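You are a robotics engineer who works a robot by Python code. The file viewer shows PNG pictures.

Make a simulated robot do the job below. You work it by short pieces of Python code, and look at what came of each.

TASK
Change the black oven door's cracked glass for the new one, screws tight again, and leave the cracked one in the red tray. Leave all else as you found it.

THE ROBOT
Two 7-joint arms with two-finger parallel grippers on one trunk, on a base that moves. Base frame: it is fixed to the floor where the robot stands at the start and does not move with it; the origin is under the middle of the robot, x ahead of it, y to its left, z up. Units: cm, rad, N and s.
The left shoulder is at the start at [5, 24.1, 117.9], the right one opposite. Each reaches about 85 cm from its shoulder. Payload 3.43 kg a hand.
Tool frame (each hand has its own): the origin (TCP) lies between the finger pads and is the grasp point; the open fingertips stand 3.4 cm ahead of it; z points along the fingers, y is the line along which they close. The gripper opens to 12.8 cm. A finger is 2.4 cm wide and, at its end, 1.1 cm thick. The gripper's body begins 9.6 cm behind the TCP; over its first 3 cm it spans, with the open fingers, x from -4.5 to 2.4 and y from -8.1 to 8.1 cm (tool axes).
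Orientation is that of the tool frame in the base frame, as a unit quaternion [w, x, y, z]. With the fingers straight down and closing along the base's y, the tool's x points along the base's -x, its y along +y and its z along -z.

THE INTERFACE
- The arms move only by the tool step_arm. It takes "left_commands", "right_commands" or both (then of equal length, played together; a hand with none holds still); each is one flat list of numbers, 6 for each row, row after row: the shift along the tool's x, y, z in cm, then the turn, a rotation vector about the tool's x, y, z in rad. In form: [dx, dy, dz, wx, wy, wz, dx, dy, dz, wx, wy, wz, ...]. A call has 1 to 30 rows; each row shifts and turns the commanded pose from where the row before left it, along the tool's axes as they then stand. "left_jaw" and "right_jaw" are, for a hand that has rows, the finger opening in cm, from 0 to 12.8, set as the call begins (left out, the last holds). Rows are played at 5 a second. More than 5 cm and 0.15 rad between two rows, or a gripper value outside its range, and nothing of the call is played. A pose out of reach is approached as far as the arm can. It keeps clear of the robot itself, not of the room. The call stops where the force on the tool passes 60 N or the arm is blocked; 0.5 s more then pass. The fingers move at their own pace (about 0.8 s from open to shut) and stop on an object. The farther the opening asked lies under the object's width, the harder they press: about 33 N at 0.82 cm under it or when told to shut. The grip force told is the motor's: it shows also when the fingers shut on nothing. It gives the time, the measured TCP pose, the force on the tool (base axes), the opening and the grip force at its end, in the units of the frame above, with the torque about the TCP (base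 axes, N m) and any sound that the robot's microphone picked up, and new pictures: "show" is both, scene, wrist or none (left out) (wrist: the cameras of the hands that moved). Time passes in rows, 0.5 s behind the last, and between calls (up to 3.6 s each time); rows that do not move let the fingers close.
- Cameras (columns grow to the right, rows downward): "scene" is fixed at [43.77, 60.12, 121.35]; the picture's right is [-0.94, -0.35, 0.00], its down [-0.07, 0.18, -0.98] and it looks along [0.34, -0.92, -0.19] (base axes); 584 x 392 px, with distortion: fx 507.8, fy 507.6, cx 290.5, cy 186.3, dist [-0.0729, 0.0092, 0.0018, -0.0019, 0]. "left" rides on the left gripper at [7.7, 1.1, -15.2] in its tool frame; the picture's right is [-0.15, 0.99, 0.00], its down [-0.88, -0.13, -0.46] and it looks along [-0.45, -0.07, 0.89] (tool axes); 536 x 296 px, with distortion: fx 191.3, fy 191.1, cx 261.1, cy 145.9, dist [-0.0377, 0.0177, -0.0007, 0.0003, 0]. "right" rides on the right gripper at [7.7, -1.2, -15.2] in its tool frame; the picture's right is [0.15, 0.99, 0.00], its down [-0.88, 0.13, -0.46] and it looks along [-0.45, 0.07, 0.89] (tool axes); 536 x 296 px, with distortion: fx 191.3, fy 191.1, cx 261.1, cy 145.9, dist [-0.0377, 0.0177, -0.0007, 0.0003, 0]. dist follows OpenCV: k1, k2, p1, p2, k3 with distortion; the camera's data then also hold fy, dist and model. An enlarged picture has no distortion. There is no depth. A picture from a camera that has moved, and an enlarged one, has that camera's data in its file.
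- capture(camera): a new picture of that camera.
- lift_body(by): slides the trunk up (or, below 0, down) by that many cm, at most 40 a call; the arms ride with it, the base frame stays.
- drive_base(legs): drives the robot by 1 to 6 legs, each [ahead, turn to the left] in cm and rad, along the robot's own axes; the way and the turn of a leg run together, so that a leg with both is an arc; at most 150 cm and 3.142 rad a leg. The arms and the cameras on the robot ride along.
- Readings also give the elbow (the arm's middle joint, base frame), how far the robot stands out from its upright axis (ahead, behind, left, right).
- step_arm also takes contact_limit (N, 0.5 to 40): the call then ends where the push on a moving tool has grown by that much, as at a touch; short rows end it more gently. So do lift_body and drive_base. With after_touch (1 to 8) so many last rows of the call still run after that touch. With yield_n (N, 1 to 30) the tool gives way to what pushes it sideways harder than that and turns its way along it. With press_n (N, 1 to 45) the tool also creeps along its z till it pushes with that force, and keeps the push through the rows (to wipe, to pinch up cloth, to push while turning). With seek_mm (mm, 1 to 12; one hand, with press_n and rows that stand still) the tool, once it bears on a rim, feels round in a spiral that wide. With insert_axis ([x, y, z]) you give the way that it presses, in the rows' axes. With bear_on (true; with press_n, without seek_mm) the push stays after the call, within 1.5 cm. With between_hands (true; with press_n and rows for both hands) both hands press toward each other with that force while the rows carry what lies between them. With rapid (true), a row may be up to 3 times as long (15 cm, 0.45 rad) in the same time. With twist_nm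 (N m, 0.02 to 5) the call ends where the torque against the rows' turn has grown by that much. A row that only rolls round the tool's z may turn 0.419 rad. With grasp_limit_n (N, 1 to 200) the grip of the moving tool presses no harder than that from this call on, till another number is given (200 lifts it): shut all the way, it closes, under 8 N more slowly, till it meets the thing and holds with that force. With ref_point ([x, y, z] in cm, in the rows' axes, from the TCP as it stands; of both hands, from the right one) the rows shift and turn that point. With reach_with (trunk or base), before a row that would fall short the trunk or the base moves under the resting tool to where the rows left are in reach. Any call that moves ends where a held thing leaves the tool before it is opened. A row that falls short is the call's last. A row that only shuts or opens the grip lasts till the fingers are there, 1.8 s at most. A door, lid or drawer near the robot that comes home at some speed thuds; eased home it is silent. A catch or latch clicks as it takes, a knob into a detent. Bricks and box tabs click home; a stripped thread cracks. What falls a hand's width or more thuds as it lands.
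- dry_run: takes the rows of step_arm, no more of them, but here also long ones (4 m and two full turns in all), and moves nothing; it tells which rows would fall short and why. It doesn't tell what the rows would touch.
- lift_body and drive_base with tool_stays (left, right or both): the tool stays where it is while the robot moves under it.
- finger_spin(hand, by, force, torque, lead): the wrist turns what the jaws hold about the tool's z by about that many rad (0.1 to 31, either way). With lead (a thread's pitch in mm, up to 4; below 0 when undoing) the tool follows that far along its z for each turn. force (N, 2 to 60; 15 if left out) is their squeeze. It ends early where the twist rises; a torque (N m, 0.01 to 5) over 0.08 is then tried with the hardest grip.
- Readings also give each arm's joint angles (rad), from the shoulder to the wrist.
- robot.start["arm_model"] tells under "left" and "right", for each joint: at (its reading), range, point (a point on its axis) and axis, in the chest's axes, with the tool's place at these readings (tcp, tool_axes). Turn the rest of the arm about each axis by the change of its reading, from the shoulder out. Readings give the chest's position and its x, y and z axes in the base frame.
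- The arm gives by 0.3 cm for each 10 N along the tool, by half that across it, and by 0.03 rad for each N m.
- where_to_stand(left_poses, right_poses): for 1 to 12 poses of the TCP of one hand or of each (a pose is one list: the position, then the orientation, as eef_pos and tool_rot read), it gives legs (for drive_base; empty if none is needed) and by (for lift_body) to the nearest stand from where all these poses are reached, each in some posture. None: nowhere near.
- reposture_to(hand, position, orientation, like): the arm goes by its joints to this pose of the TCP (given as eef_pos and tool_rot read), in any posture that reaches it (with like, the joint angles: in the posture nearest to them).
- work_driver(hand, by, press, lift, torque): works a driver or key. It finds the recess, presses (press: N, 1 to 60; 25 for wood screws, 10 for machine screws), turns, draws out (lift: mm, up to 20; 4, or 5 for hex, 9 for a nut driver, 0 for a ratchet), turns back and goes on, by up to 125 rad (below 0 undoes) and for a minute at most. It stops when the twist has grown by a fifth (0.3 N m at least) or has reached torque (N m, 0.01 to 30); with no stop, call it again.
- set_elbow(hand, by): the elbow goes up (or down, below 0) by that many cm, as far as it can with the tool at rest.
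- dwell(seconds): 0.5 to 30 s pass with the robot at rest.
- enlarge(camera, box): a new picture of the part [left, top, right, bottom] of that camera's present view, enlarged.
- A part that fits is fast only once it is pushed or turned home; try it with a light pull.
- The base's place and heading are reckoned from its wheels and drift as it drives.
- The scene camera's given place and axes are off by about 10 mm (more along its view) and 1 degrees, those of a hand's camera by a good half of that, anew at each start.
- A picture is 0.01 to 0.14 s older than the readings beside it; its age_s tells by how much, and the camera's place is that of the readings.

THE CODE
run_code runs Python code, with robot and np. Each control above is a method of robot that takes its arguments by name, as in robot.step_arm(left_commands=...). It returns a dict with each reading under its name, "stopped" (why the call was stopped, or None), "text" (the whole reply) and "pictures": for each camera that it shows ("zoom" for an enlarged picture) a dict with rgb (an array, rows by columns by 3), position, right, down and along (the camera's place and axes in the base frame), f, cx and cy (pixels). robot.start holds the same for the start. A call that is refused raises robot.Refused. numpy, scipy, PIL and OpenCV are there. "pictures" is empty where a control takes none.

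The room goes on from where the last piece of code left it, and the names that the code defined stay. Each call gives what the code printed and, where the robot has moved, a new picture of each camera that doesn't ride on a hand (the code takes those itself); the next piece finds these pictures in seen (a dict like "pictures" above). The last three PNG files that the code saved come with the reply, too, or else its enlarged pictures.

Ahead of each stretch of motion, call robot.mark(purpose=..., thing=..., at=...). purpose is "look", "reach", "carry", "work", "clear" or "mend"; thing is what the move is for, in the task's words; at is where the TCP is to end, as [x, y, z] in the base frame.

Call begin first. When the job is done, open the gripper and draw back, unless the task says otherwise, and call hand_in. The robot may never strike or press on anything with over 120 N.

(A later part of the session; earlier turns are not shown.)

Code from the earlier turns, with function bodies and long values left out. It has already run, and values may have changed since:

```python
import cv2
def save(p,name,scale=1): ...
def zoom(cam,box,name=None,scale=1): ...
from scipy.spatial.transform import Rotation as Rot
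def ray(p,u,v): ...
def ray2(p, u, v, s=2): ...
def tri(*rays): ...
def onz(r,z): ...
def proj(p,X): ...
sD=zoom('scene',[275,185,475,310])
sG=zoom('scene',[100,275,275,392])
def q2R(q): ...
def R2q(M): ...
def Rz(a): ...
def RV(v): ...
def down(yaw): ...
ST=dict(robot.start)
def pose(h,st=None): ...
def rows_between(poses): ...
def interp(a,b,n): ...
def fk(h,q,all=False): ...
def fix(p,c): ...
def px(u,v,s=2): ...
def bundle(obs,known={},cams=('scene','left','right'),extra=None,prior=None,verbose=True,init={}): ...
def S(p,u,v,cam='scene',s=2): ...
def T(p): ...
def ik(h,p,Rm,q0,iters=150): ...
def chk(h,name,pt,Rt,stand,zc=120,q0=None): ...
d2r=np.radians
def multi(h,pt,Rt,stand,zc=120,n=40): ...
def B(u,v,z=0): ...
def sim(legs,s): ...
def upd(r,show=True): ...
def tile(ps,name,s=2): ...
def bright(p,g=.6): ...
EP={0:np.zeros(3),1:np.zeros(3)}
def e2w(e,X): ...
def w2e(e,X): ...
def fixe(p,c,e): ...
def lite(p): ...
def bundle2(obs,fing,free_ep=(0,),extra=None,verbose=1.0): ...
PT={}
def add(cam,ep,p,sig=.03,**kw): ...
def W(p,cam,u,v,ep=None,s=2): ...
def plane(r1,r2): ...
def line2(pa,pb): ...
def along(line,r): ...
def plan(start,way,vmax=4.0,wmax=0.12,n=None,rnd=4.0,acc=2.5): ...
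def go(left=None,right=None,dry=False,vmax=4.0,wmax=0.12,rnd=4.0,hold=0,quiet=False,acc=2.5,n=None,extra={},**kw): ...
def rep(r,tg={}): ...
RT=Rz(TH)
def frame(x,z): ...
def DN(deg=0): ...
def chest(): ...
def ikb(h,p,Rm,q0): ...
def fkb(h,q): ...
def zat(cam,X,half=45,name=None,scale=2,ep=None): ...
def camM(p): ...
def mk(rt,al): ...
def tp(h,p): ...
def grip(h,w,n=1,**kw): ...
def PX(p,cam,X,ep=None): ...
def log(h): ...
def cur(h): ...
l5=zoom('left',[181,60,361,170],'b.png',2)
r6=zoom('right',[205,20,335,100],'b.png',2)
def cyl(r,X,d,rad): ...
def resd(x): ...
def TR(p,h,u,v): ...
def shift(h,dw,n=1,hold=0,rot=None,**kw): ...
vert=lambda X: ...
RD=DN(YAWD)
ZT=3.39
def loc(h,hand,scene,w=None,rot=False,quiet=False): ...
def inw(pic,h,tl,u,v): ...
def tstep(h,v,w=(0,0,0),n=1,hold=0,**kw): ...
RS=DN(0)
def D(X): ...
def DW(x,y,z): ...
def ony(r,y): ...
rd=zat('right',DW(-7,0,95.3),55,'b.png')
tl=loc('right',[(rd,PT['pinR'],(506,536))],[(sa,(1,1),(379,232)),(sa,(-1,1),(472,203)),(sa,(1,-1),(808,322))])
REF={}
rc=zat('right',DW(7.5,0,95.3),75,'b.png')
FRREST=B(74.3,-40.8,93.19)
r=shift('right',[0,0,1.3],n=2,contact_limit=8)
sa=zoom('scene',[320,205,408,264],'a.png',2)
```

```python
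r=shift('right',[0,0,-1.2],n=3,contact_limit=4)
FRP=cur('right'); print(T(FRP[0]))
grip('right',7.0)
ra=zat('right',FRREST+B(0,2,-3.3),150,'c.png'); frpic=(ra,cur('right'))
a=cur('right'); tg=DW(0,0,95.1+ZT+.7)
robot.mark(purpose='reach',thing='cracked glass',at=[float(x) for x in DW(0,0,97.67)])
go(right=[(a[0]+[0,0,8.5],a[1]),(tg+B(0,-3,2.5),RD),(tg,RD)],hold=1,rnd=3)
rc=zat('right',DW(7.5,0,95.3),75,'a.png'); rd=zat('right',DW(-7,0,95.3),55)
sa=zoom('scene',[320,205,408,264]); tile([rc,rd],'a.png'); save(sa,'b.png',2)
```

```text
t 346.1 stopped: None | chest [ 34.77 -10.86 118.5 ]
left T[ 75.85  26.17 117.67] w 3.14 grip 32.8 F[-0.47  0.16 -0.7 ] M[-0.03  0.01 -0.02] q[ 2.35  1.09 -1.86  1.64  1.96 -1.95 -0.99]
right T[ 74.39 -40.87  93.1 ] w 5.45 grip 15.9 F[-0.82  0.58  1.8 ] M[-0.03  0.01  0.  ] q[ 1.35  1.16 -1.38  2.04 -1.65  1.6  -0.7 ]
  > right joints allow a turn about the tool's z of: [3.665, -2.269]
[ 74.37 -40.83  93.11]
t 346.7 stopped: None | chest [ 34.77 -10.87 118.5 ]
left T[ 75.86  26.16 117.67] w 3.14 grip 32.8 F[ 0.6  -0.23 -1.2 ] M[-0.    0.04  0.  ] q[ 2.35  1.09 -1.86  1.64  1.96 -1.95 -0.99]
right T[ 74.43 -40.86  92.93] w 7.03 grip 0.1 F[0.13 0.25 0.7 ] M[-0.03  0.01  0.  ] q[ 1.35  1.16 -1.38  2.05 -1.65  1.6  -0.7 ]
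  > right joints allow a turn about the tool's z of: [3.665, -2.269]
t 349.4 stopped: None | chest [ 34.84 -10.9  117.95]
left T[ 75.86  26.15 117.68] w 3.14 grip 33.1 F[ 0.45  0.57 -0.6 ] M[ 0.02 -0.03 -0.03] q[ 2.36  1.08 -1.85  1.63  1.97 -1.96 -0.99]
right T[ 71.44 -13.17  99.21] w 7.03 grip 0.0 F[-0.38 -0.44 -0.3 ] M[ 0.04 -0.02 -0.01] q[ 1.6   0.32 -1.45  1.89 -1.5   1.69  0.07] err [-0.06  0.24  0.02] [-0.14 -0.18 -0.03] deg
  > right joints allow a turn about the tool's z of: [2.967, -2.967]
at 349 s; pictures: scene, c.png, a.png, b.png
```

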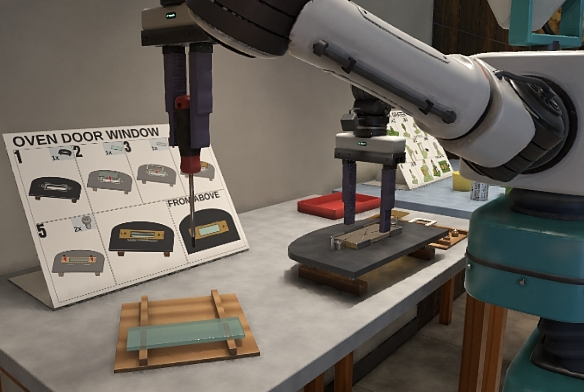

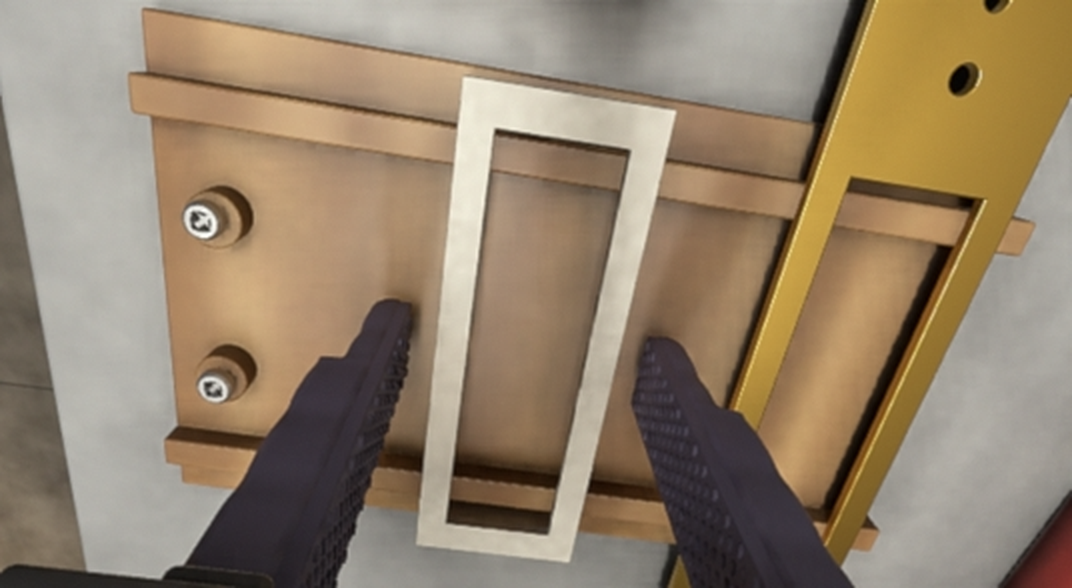

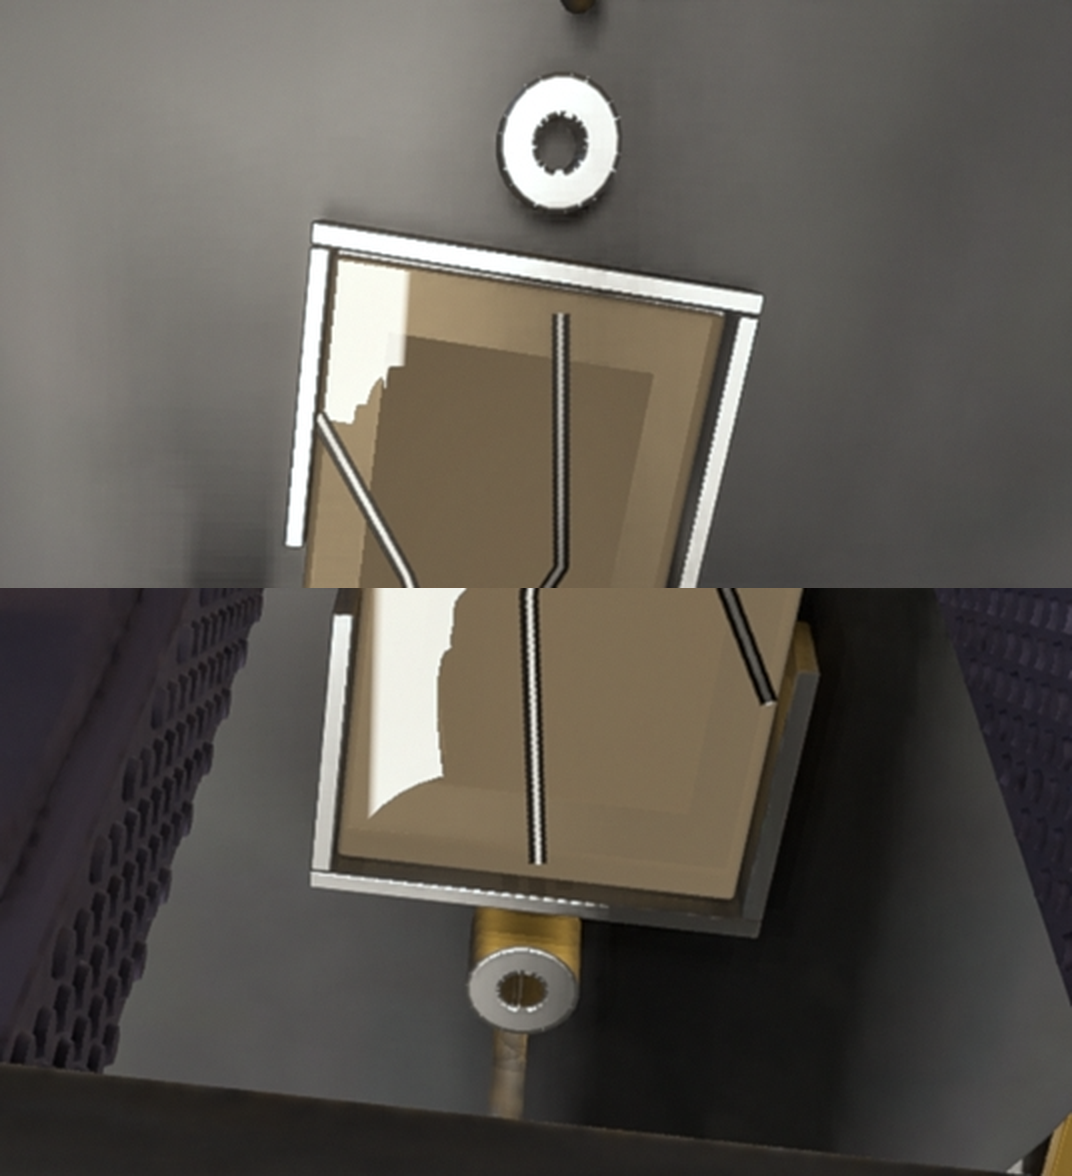

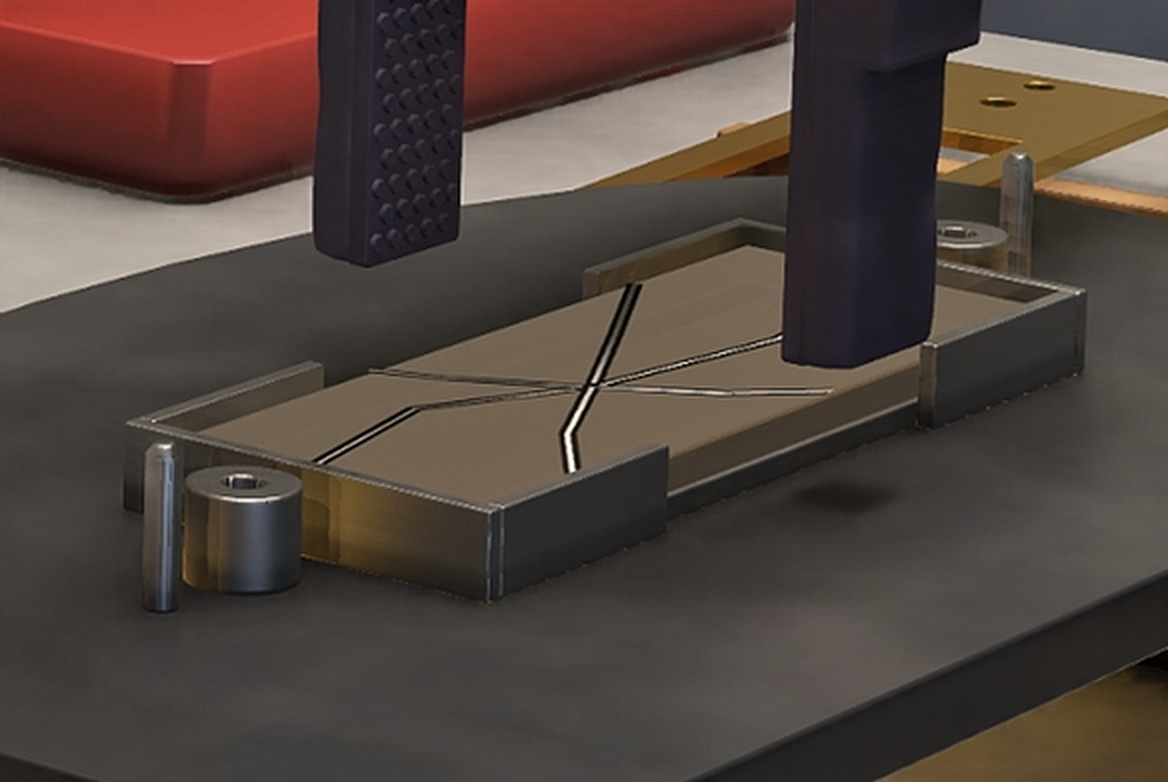

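```python
tl=loc('right',[(rd,REF['bossR'],(521,990-588)),(rc,REF['bossL'],(559,143)),(rc,REF['wNL'],(313,222)),(rd,REF['wNR'],(310,886-588))],[(sa,(1,1),(365,268)),(sa,(-1,1),(459,236)),(sa,(1,-1),(782,361))]); print(D(tl[0]),np.degrees(Rot.from_matrix(tl[1].T@RD).as_rotvec()))
for pic,uv in [(rc,(337,256)),(rc,(724,315)),(rd,(338,852-588)),(rd,(735,899-588))]: print(D(onz(inw(pic,'right',tl,*uv),94.7)))
tr_=[T(onz(W(sD,'scene',*uv),91.3)) for uv in [(342,169),(130,122),(398,65),(608,99)]]; print(np.array(tr_))
print([T(onz(W(l5,'left',*uv),91.3)) for uv in [(833,124),(1052,103),(918,271),(757,287)]])
for tilt in (3,5,7):
    RTY=RV(RT@[0,-d2r(tilt),0])@DN(-3.5); ptr=B(100.8,-48,88.6)-RTY[:,2]*ZT
    print(tilt,end=' '); go(right=[(B(85,-35,103),RTY),(ptr+[0,0,6],RTY),(ptr,RTY)],dry=True)
```

```text
loc shift [ 0.11 -0.12  0.01] [-0.05  0.   -0.07] res mm 0.37553785123433475
[ 0.16  0.12 99.3 ] [ 0.1   0.25 -0.16]
[ 7.41 -2.72 94.7 ]
[ 7.45  2.66 94.7 ]
[-7.46 -2.74 94.7 ]
[-7.47  2.75 94.7 ]
[[ 95.47 -37.94  91.3 ]
 [108.73 -39.4   91.3 ]
 [106.65 -59.91  91.3 ]
 [ 93.88 -59.54  91.3 ]]
[array([ 95.41, -38.2 ,  91.3 ]), array([108.92, -39.55,  91.3 ]), array([106.92, -60.39,  91.3 ]), array([ 93.81, -59.1 ,  91.3 ])]
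3 15 rows: every row is in reach
5 15 rows: every row is in reach
7 15 rows: every row is in reach
at 349 s; pictures: scene
```

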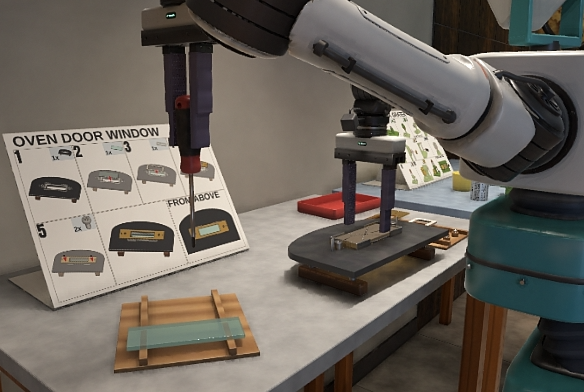

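```python
shift('right',DW(0,-.01,97.69)-tl[0],n=2)
sa=zoom('scene',[320,205,408,264],'a.png',2)
for z in (94.1,94.3,94.5): print(z,PX(sa,'scene',DW(1.17,-ST['right_width']/2-.06,z)))
```

```text
t 350.1 stopped: None | chest [ 34.84 -10.9  117.95]
left T[ 75.86  26.16 117.68] w 3.14 grip 33.0 F[-0.19  0.25 -1.4 ] M[0.01 0.03 0.01] q[ 2.36  1.08 -1.85  1.63  1.97 -1.96 -0.99]
right T[ 71.38 -13.61  97.59] w 7.03 grip 0.0 F[ 0.57 -0.13  0.6 ] M[ 0.03 -0.04  0.01] q[ 1.58  0.34 -1.47  1.92 -1.53  1.67  0.07]
  > right joints allow a turn about the tool's z of: [2.967, -2.967]
94.1 [787.44 483.02]
94.3 [788.04 469.41]
94.5 [788.63 455.78]
at 350 s; pictures: scene, a.png
```

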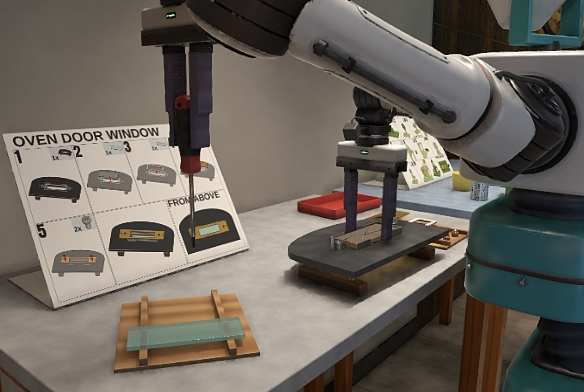

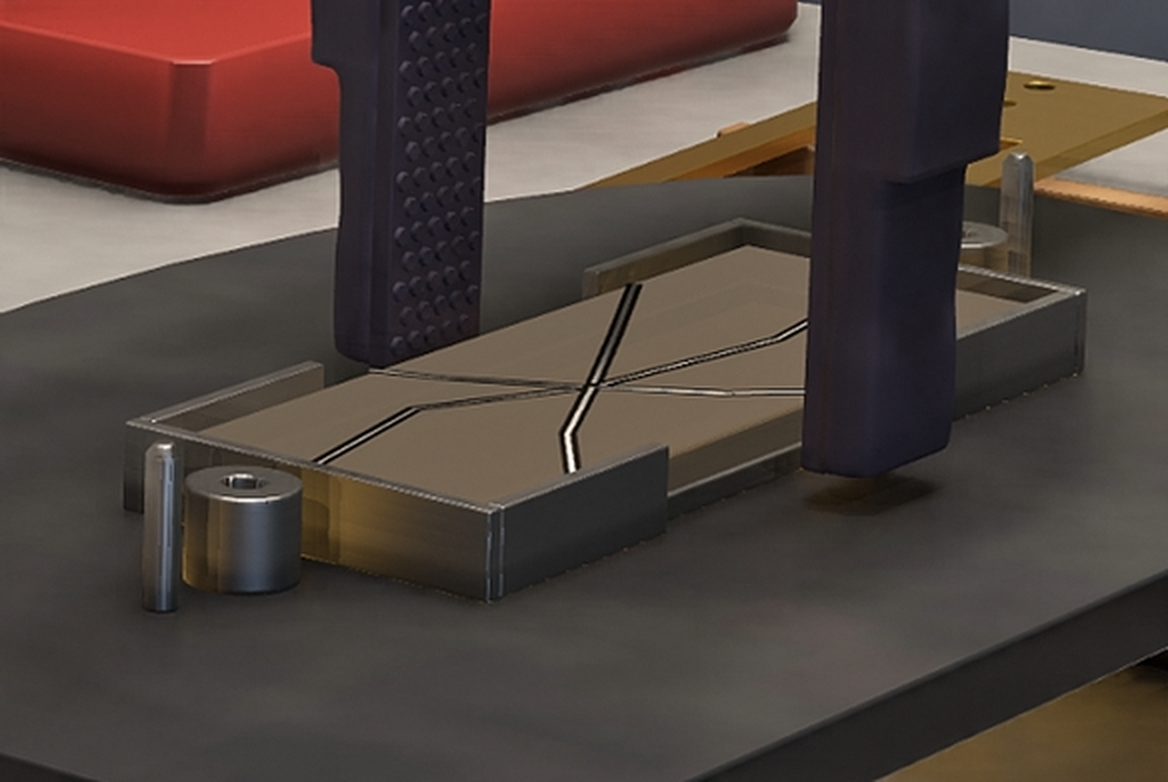

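```python
def cen(p,u,v,r=40,lo=None):
    """centre of the bright boss top near (u,v), in doubled pixels"""
    g=cv2.resize(p['rgb'].astype(np.uint8),None,fx=2,fy=2,interpolation=cv2.INTER_CUBIC).mean(2)
    m=(g>(lo or 215)).astype(np.uint8); cs,_=cv2.findContours(m,cv2.RETR_EXTERNAL,cv2.CHAIN_APPROX_NONE)
    c=min([c for c in cs if len(c)>60],key=lambda c:np.linalg.norm(c[:,0].mean(0)-[u,v])); return np.array(cv2.fitEllipse(c)[0])
rc=zat('right',DW(7.5,0,95.3),75,'b.png'); bl=cen(rc,*PX(rc,'right',REF['bossL'])); print(bl)
tl=loc('right',[(rc,REF['bossL'],bl)],[(sa,(1,-1),(803,470))]); print(D(tl[0]))
tstep('right',[0,-D(tl[0])[1]*.8,0],right_jaw=0,grasp_limit_n=14,hold=5)
rc=zat('right',DW(7.5,0,95.3),75,'b.png'); sa=zoom('scene',[320,205,408,264],'a.png',2)
```

```text
[557.36 129.54]
loc shift [ 0.02 -0.07  0.03] [ 0.    0.   -0.06] res mm 0.36041713816219456
[-0.18 -0.1  97.68]
t 352.6 stopped: None | chest [ 34.84 -10.9  117.94]
left T[ 75.85  26.16 117.68] w 3.14 grip 32.6 F[-0.54  0.04 -0.7 ] M[-0.01 -0.01  0.  ] q[ 2.36  1.08 -1.85  1.63  1.97 -1.96 -0.99]
right T[ 71.43 -13.63  97.57] w 5.48 grip 13.3 F[ 0.37 -0.83 -0.3 ] M[-0.02  0.03 -0.02] q[ 1.57  0.33 -1.47  1.91 -1.53  1.67  0.07]
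  > right joints allow a turn about the tool's z of: [2.967, -2.967]
at 353 s; pictures: scene, b.png, a.png
```

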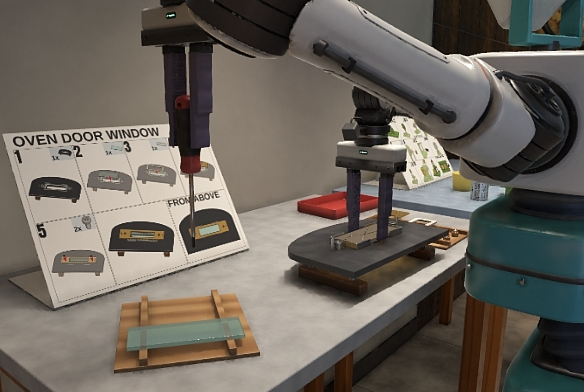

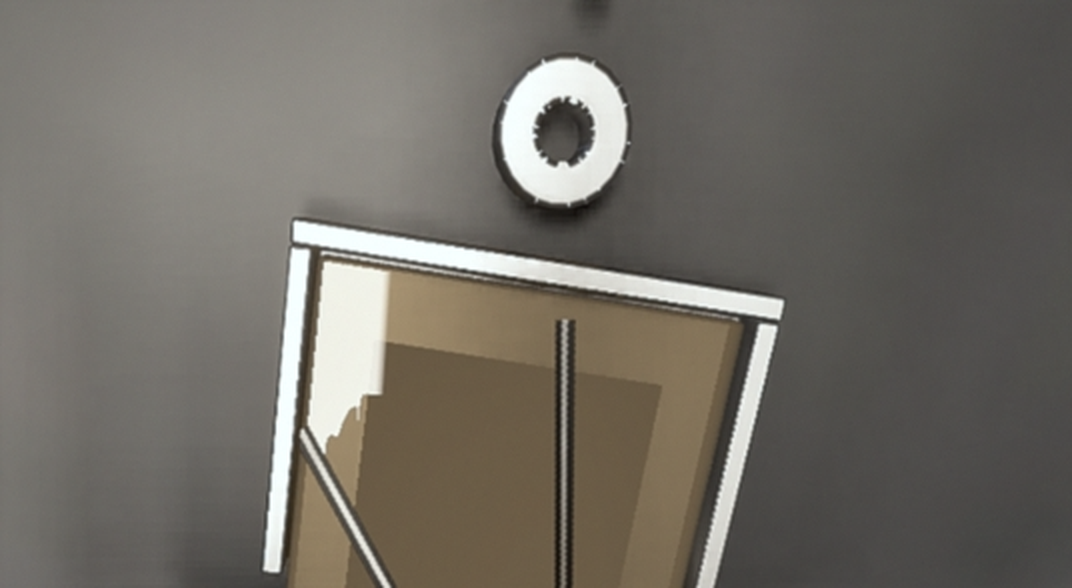

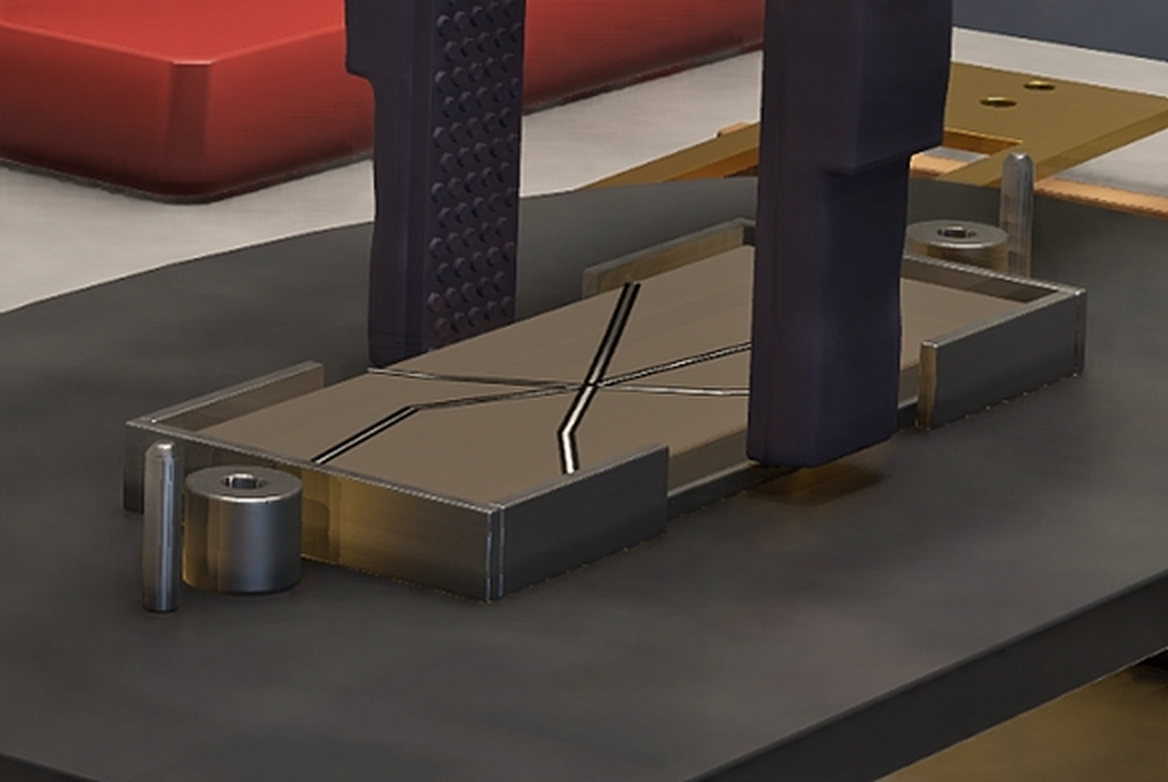

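```python
OLDG=(rc,sa,cur('right'))
RTY=RV(RT@[0,-d2r(4),0])@DN(-4); ptr=B(100.5,-48.3,88.7)-RTY[:,2]*ZT
robot.mark(purpose='carry',thing='cracked glass',at=[float(x) for x in ptr])
r=shift('right',[0,0,1.6],n=2,contact_limit=8)
sa=zoom('scene',[320,205,408,264],'a.png',2)
if r['stopped'] is None and r['right_width']>5:
    a=cur('right')
    go(right=[(a[0]+[0,0,2.5],a[1]),(ptr+B(-1,1,8),RTY),(ptr+[0,0,1.0],RTY)],hold=1,rnd=2.5,vmax=3.8)
    ra=zat('right',ptr+B(0,2,-3.3),170,'b.png')
    sb=zoom('scene',[320,205,408,264],'c.png',2)
```

```text
t 353.8 stopped: None | chest [ 34.85 -10.89 117.94]
left T[ 75.86  26.15 117.67] w 3.14 grip 32.9 F[-0.5   0.26 -1.6 ] M[-0.02 -0.04  0.  ] q[ 2.36  1.08 -1.85  1.63  1.97 -1.96 -0.99]
right T[ 71.47 -13.56  98.99] w 5.48 grip 13.3 F[-0.16 -0.79 -1.4 ] M[-0.06  0.01 -0.01] q[ 1.6   0.34 -1.45  1.91 -1.5   1.69  0.07]
  > right joints allow a turn about the tool's z of: [2.967, -2.967]
t 357.3 stopped: None | chest [ 34.85 -10.91 117.95]
left T[ 75.86  26.14 117.68] w 3.14 grip 32.7 F[ 0.63  0.31 -0.4 ] M[-0.03  0.03 -0.01] q[ 2.36  1.08 -1.85  1.63  1.97 -1.96 -0.99]
right T[100.04 -48.29  93.16] w 5.48 grip 12.6 F[-0.41  0.29 -1.3 ] M[ 0.   -0.01  0.04] q[ 1.52  0.46 -1.45  0.5  -1.68  1.5  -1.47] err [-0.22  0.01  0.08] [ 0.05 -0.4  -0.11] deg
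  > right joints allow a turn about the tool's z of: [4.363, -1.396]
at 357 s; pictures: scene, a.png, b.png, c.png
```

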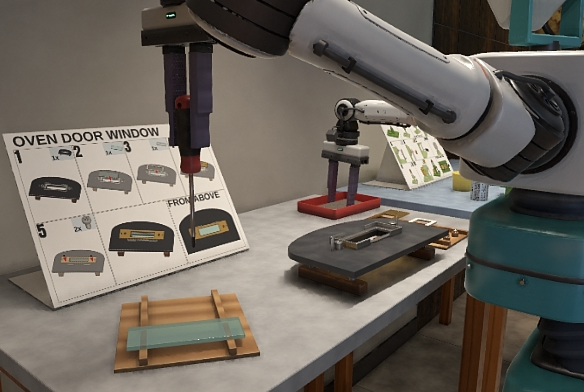

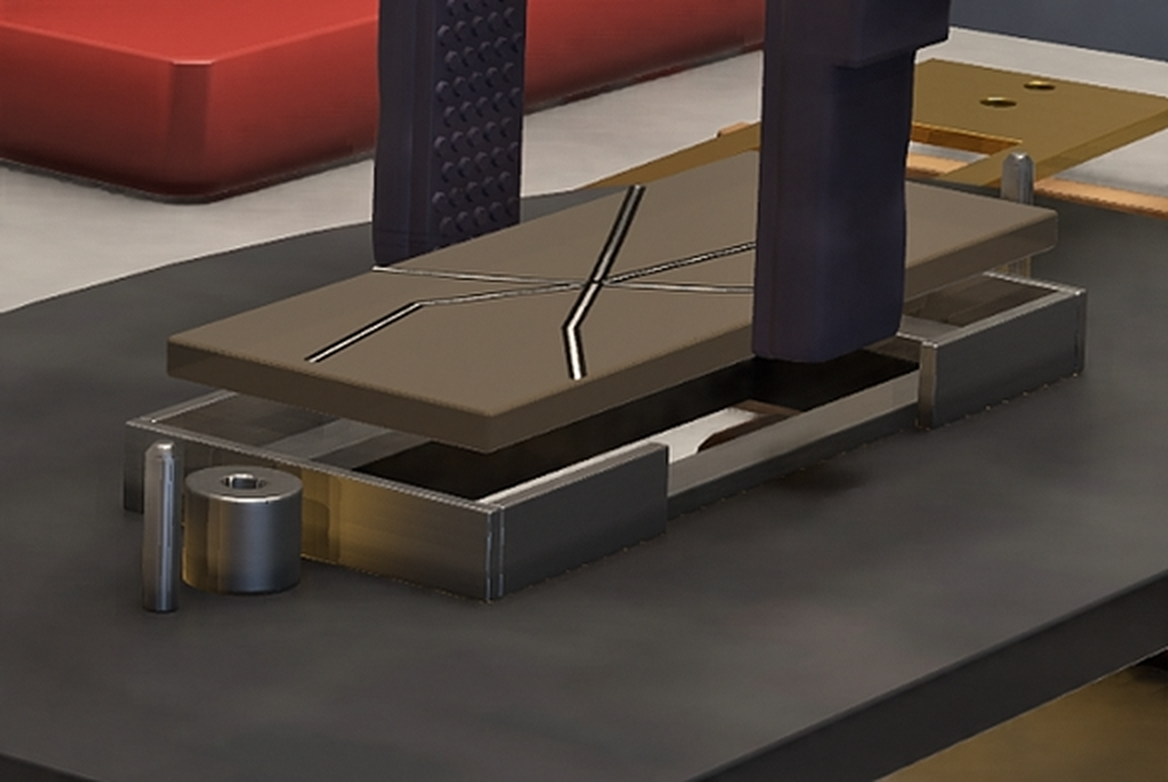

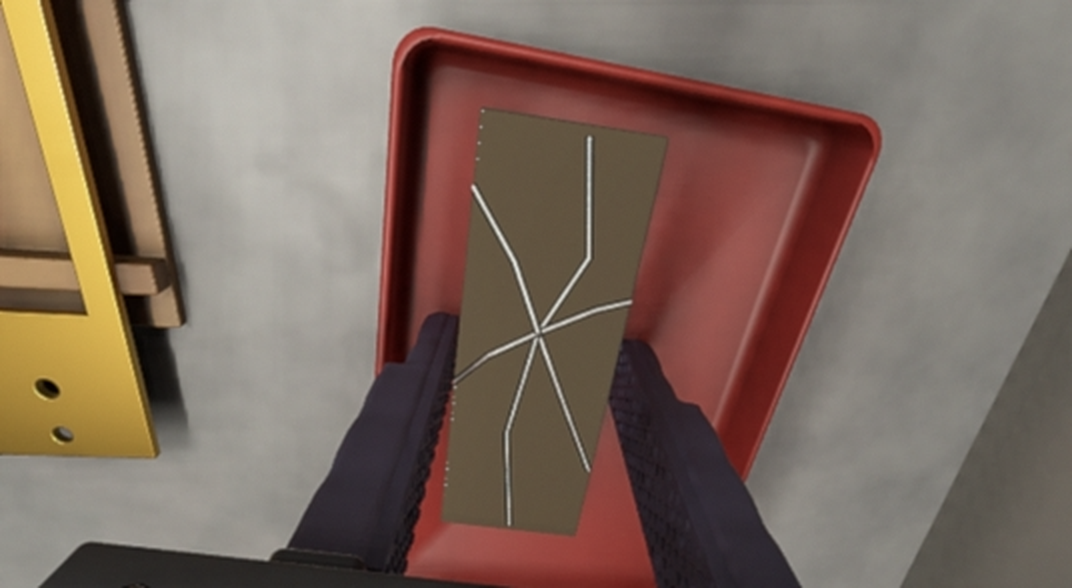

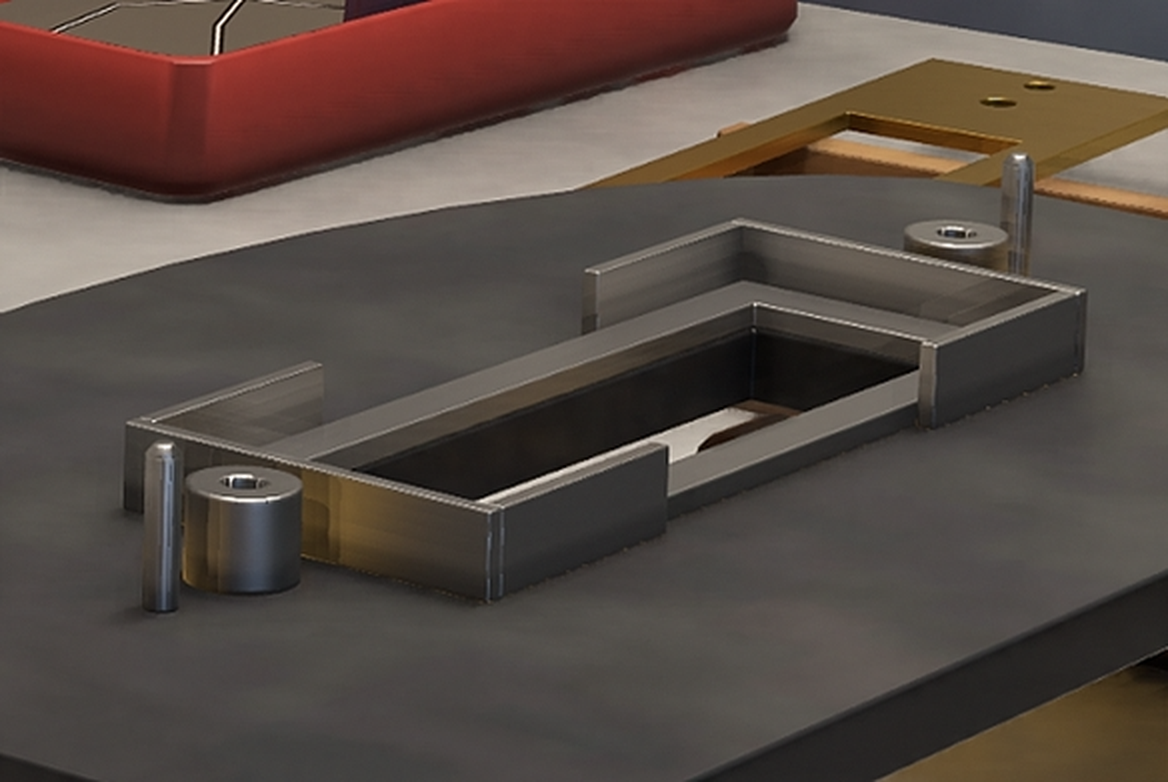

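```python
r=shift('right',[0,0,-1.6],n=4,contact_limit=3)
grip('right',6.8)
ra=zat('right',ptr+B(0,2,-3.3),170,'b.png')
print(tri(W(sG,'scene',924,272),W(r6,'right',415,178)),tri(W(sG,'scene',968,385),W(r6,'right',307,91)))
gc=np.array([onz(W(sG,'scene',*uv),90.22) for uv in [(200,351),(924,272),(968,385),(189,478)]]); print(np.array([T(g) for g in gc]))
GC=gc.mean(0); gx=(gc[0]-gc[1]+gc[3]-gc[2])/2; print(T(GC),np.linalg.norm(gx),np.linalg.norm(gc[1]-gc[2])); GYAW=np.degrees(np.arctan2(T(gx)[1],T(gx)[0]))-90; print(GYAW)
print(ST['robot x, y, heading'],ST['chest position'])
```

```text
t 358.7 stopped: stopped in row 4 (right hand): the force on the tool changed by as much as was asked; the commanded pose now lies on the row's line, as far along as the tool got | chest [ 34.82 -10.88 117.94]
left T[ 75.84  26.17 117.67] w 3.14 grip 32.5 F[ 0.23  0.6  -0.9 ] M[ 0.03 -0.01 -0.01] q[ 2.36  1.08 -1.85  1.63  1.97 -1.96 -0.99]
right T[100.06 -48.36  92.09] w 5.48 grip 13.2 F[-0.94  0.64  0.1 ] M[-0.02  0.03 -0.03] q[ 1.5   0.45 -1.45  0.46 -1.68  1.49 -1.49]
  > right joints allow a turn about the tool's z of: [4.363, -1.396]
  > stopped in row 4 (right hand): the force on the tool changed by as much as was asked; the commanded pose now lies on the row's line, as far along as the tool got
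t 359.7 stopped: None | chest [ 34.84 -10.89 117.94]
left T[ 75.85  26.16 117.68] w 3.14 grip 32.4 F[ 0.48  0.79 -0.8 ] M[-0.02  0.   -0.02] q[ 2.36  1.08 -1.85  1.63  1.97 -1.96 -0.99]
right T[100.06 -48.35  92.13] w 6.78 grip 0.0 F[0.61 1.04 1.2 ] M[0.01 0.06 0.01] q[ 1.5   0.45 -1.45  0.46 -1.68  1.49 -1.49]
  > right joints allow a turn about the tool's z of: [4.363, -1.396]
(array([74.8 , -1.31, 90.27]), array([0.03, 0.03])) (array([71.64,  3.05, 90.29]), array([0.03, 0.03]))
[[80.34 33.93 90.22]
 [71.58 21.8  90.22]
 [67.25 24.94 90.22]
 [75.99 37.07 90.22]]
[73.79 29.43 90.22] 14.95293059182298 5.345459173453335
-35.81175769480381
[29.91, -21.1, -0.319] [29.77, -21.12, 117.94]
at 360 s; pictures: scene, b.png
```

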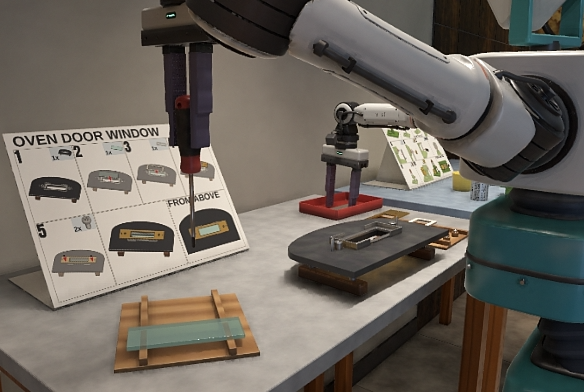

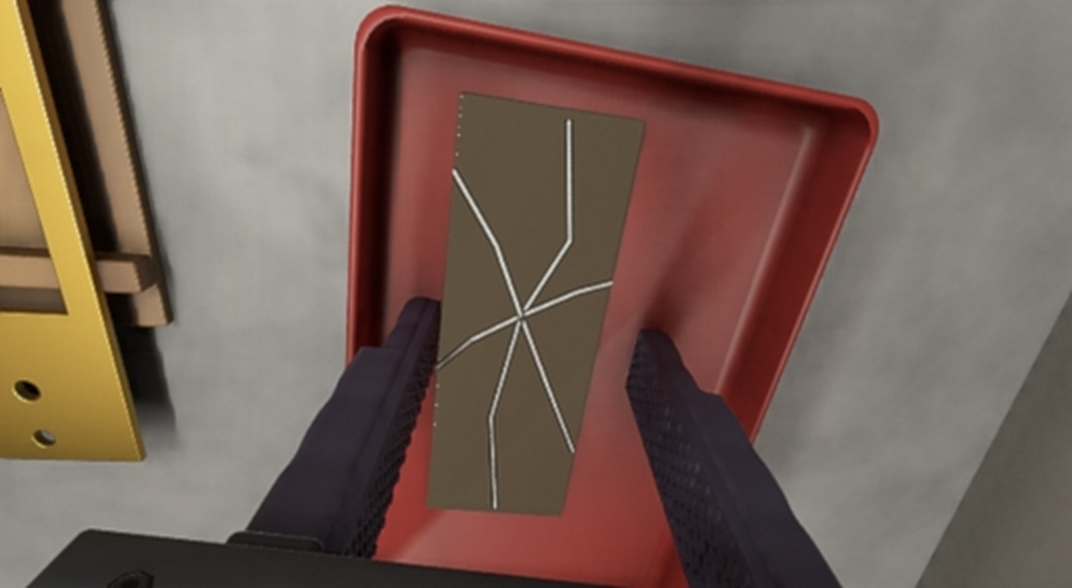

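```python
TURN=d2r(45); axb=np.array(ST['robot x, y, heading'][:2]+[0])
RGN=DN(GYAW); GC[2]=90.27
hov=GC+[0,0,12.5]; pre_p=Rz(-TURN)@(hov-axb)+axb; pre_R=Rz(-TURN)@RGN; print(T(pre_p))
a=cur('right')
way=[(a[0]-a[1][:,2]*8,a[1]),(pre_p,pre_R)]
go(right=way+[(pre_p-[0,0,9.5],pre_R)],dry=True)
robot.mark(purpose='clear',thing='cracked glass',at=[float(x) for x in way[0][0]])
go(right=way,right_jaw=6.8)
robot.mark(purpose='reach',thing='new glass',at=[float(x) for x in GC+[0,0,3]])
s_=zoom('scene',[280,170,420,260],'a.png',2)
r=upd(robot.drive_base(legs=[[0,float(TURN)]]),False); rep(r); print(r['robot x, y, heading'])
ra=zat('right',GC,130,'b.png')
```

```text
[ 90.88  -9.81 102.77]
18 rows: every row is in reach
t 363.1 stopped: None | chest [ 34.83 -10.9  117.94]
left T[ 75.85  26.14 117.68] w 3.14 grip 32.9 F[ 0.25  0.19 -0.7 ] M[-0.02  0.    0.  ] q[ 2.36  1.08 -1.85  1.63  1.97 -1.96 -0.99]
right T[ 90.9   -9.72 102.74] w 6.78 grip 0.1 F[ 0.19 -0.25  0.1 ] M[-0.03  0.01  0.  ] q[ 1.66 -0.07 -1.4   0.81 -1.62  1.75  0.72] err [ 0.02  0.09 -0.03] [ 0.14 -0.08 -0.14] deg
  > right joints allow a turn about the tool's z of: [2.269, -3.665]
t 365.9 stopped: None | chest [ 34.83 -10.88 117.94]
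left T[ 38.22  44.32 117.63] w 3.14 grip 32.1 F[ 0.   0.  -0.1] M[-0.01  0.01  0.  ] q[ 2.36  1.08 -1.85  1.63  1.97 -1.96 -0.99]
right T[ 74.26  29.22 102.79] w 6.78 grip 0.1 F[ 0.1   0.35 -0.1 ] M[-0.03  0.01  0.02] q[ 1.66 -0.06 -1.4   0.81 -1.62  1.75  0.72]
[29.71, -21.04, 0.46]
at 366 s; pictures: scene, a.png, b.png
```

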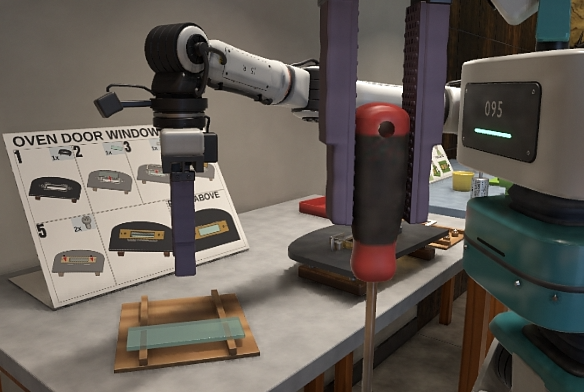

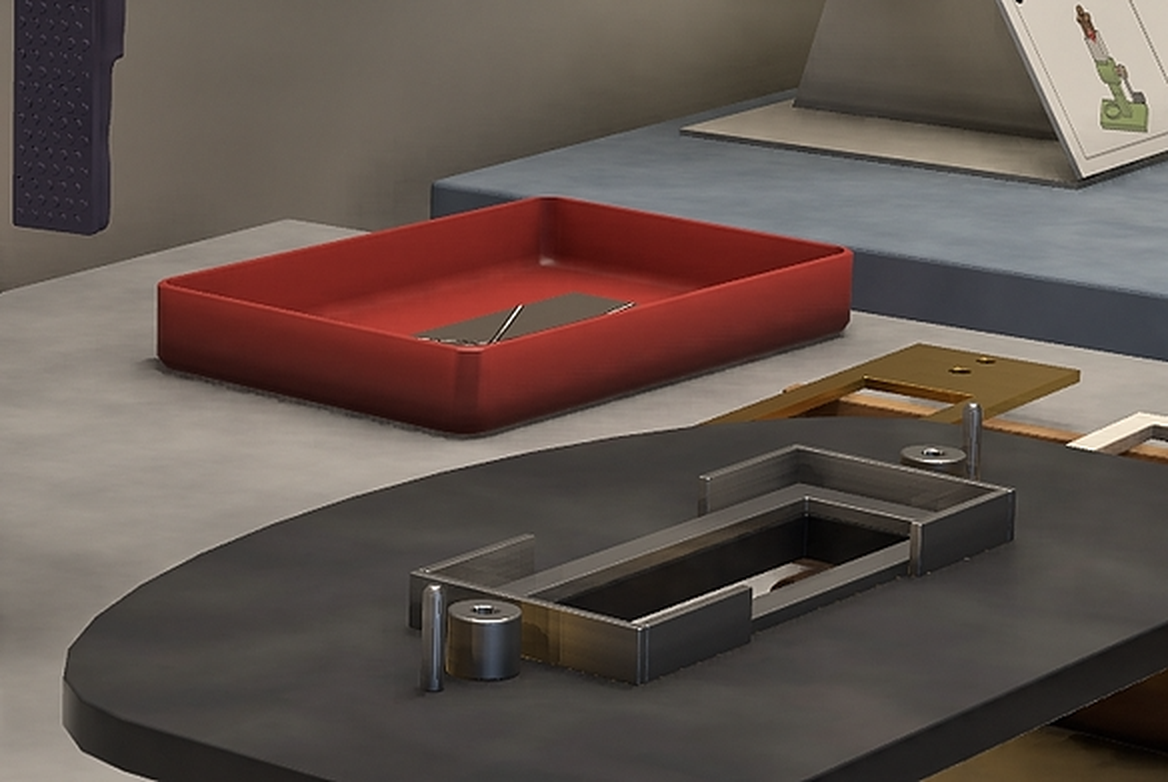

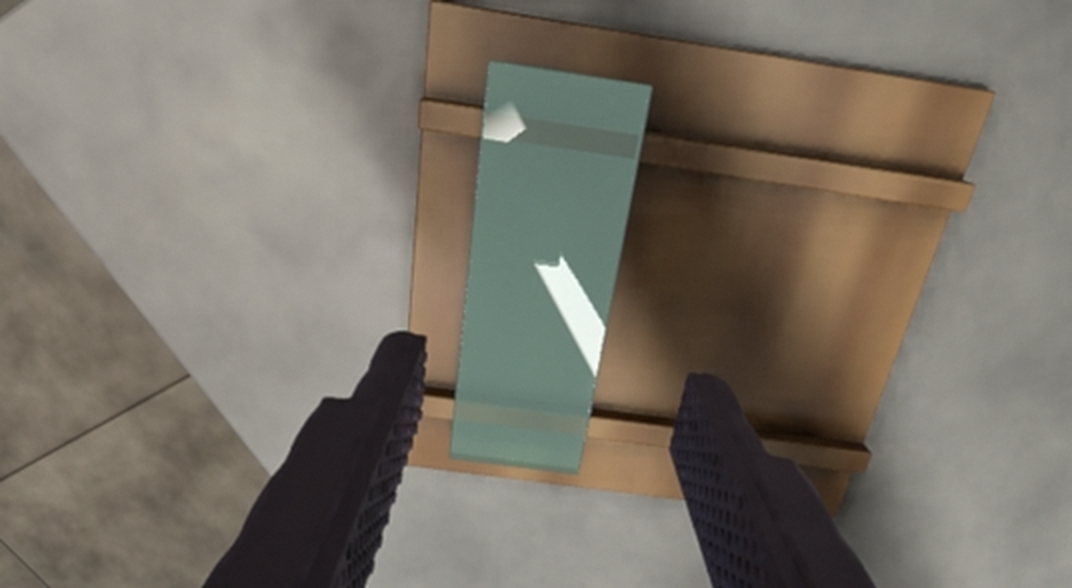

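```python
CUR=2; EP[2]=np.zeros(3)
g2=np.array([onz(W(ra,'right',*uv),90.27) for uv in [(489,62),(653,85),(579,473),(450,458)]]); G2=g2.mean(0); gx=(g2[0]-g2[3]+g2[1]-g2[2])/2
GY2=np.degrees(np.arctan2(T(gx)[1],T(gx)[0]))-90; print(T(G2),T(GC),GY2,np.linalg.norm(gx),np.linalg.norm(g2[0]-g2[1]),np.linalg.norm(g2[2]-g2[3]))
RGN=DN(GY2); tg=G2+[0,0,ZT+.6]
go(right=[(tg+[0,0,3],RGN),(tg,RGN)],hold=1,vmax=3,rnd=2)
rc=zat('right',G2+gx/2,75); rd=zat('right',G2-gx/2,55); tile([rc,rd],'a.png')
sa=zoom('scene',[120,290,250,375],'b.png',2)
```

```text
[73.9  29.56 90.27] [73.79 29.43 90.27] -36.10630127021638 14.778266680700414 5.407395181323593 5.383266628003484
t 367.6 stopped: None | chest [ 34.84 -10.89 117.94]
left T[ 38.22  44.32 117.65] w 3.14 grip 32.5 F[ 0.76 -0.39 -0.6 ] M[0.03 0.01 0.  ] q[ 2.36  1.08 -1.85  1.63  1.97 -1.96 -0.99]
right T[73.76 29.61 94.3 ] w 6.78 grip 0.1 F[-0.75  0.7  -0.5 ] M[-0.02 -0.01 -0.02] q[ 1.52 -0.06 -1.47  0.84 -1.68  1.62  0.72] err [-0.14  0.05  0.04] [ 0.07 -0.09  0.11] deg
  > right joints allow a turn about the tool's z of: [2.269, -3.665]
at 368 s; pictures: scene, a.png, b.png
```

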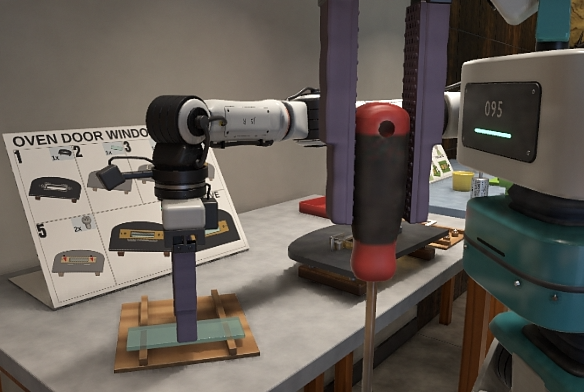

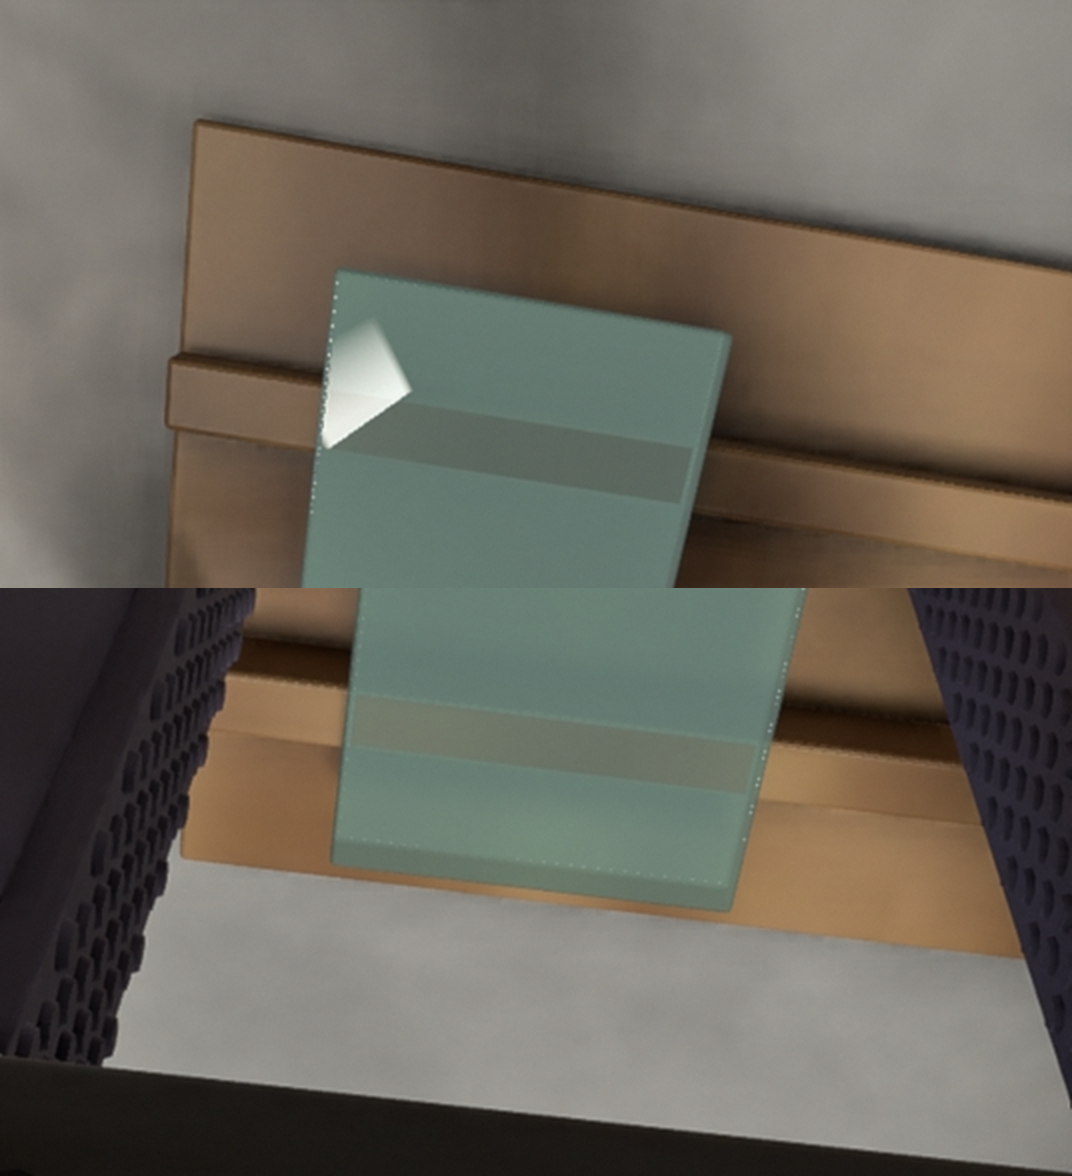

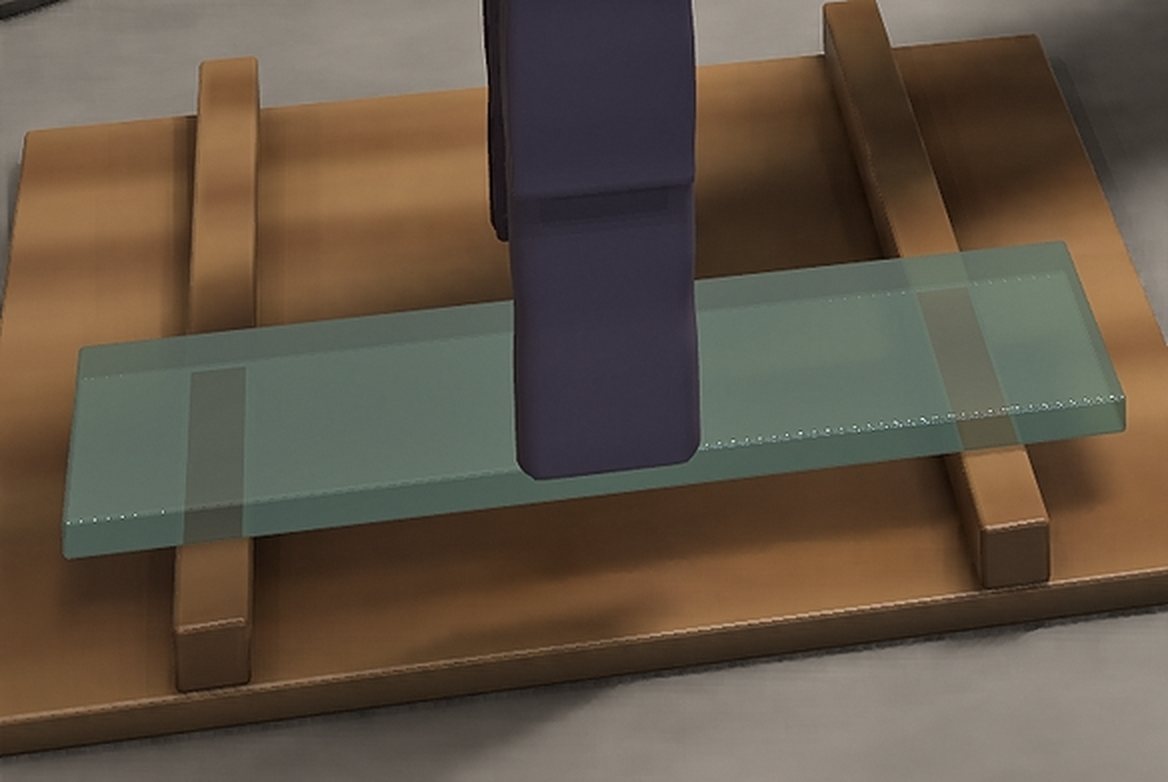

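```python
for zg_ in (90.2,90.27,90.34):
    cs=[onz(W(sa,'scene',*uv),zg_) for uv in [(63,522),(80,347),(1125,397),(1064,241)]]
    tl=loc('right',[(rc,cs[0],(336,273)),(rc,cs[1],(732,337)),(rd,cs[2],(331,275)),(rd,cs[3],(731,323))],[(sa,(1,1),(506,241)),(sa,(0,-(ST['right_width']/2+1.1),3.37),(610,470))])
    gt=np.array([tl[1].T@(c-tl[0]) for c in cs]); print(zg_,gt.mean(0),'yaw',np.degrees(np.arctan2(*(gt[0]+gt[1]-gt[2]-gt[3])[[1,0]])),np.linalg.norm(cs[0]-cs[2]),np.linalg.norm(cs[0]-cs[1]))
print('thick',along(vert(cs[0]),W(sa,'scene',64,558))[0][2]-cs[0][2])
for z in (3.9,4.0,4.1):
    q=np.array([onz(TR(p,'right',*uv),z) for p,uv in [(rc,(336,273)),(rc,(732,337)),(rd,(331,275)),(rd,(731,323))]]); print(z,q.mean(0),np.linalg.norm(q[0]-q[2]),np.linalg.norm(q[0]-q[1]),np.linalg.norm(q[2]-q[3]),np.degrees(np.arctan2(*(q[0]+q[1]-q[2]-q[3])[[1,0]])))
```

```text
loc shift [ 0.03 -0.01  0.07] [-0.1   0.12  0.05] res mm 1.1230424334426559
90.2 [-0.13  0.12  4.17] yaw 0.0418763305399566 14.974804770095579 5.4390733490194805
loc shift [-0.08  0.06  0.12] [-0.07  0.11  0.05] res mm 1.0729194486328513
90.27 [-0.12  0.11  4.15] yaw 0.04122060273781806 14.941462150542469 5.426962810272437
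loc shift [-0.2   0.14  0.18] [-0.03  0.11  0.05] res mm 1.022982792154211
90.34 [-0.11  0.11  4.14] yaw 0.04058586803887685 14.908119530989358 5.41485227152536
thick -0.5395380080829142
3.9 [-0.02  0.09  3.9 ] 14.644862311854839 5.352597804583042 5.367776751220893 0.1313872938742495
4.0 [-0.07  0.1   4.  ] 14.72093947135949 5.380403490172444 5.395661288432104 0.13138729387425108
4.1 [-0.11  0.11  4.1 ] 14.797016630864134 5.408209175761844 5.423545825643314 0.13138729387424924
at 368 s; pictures: none, as the robot has not moved
```

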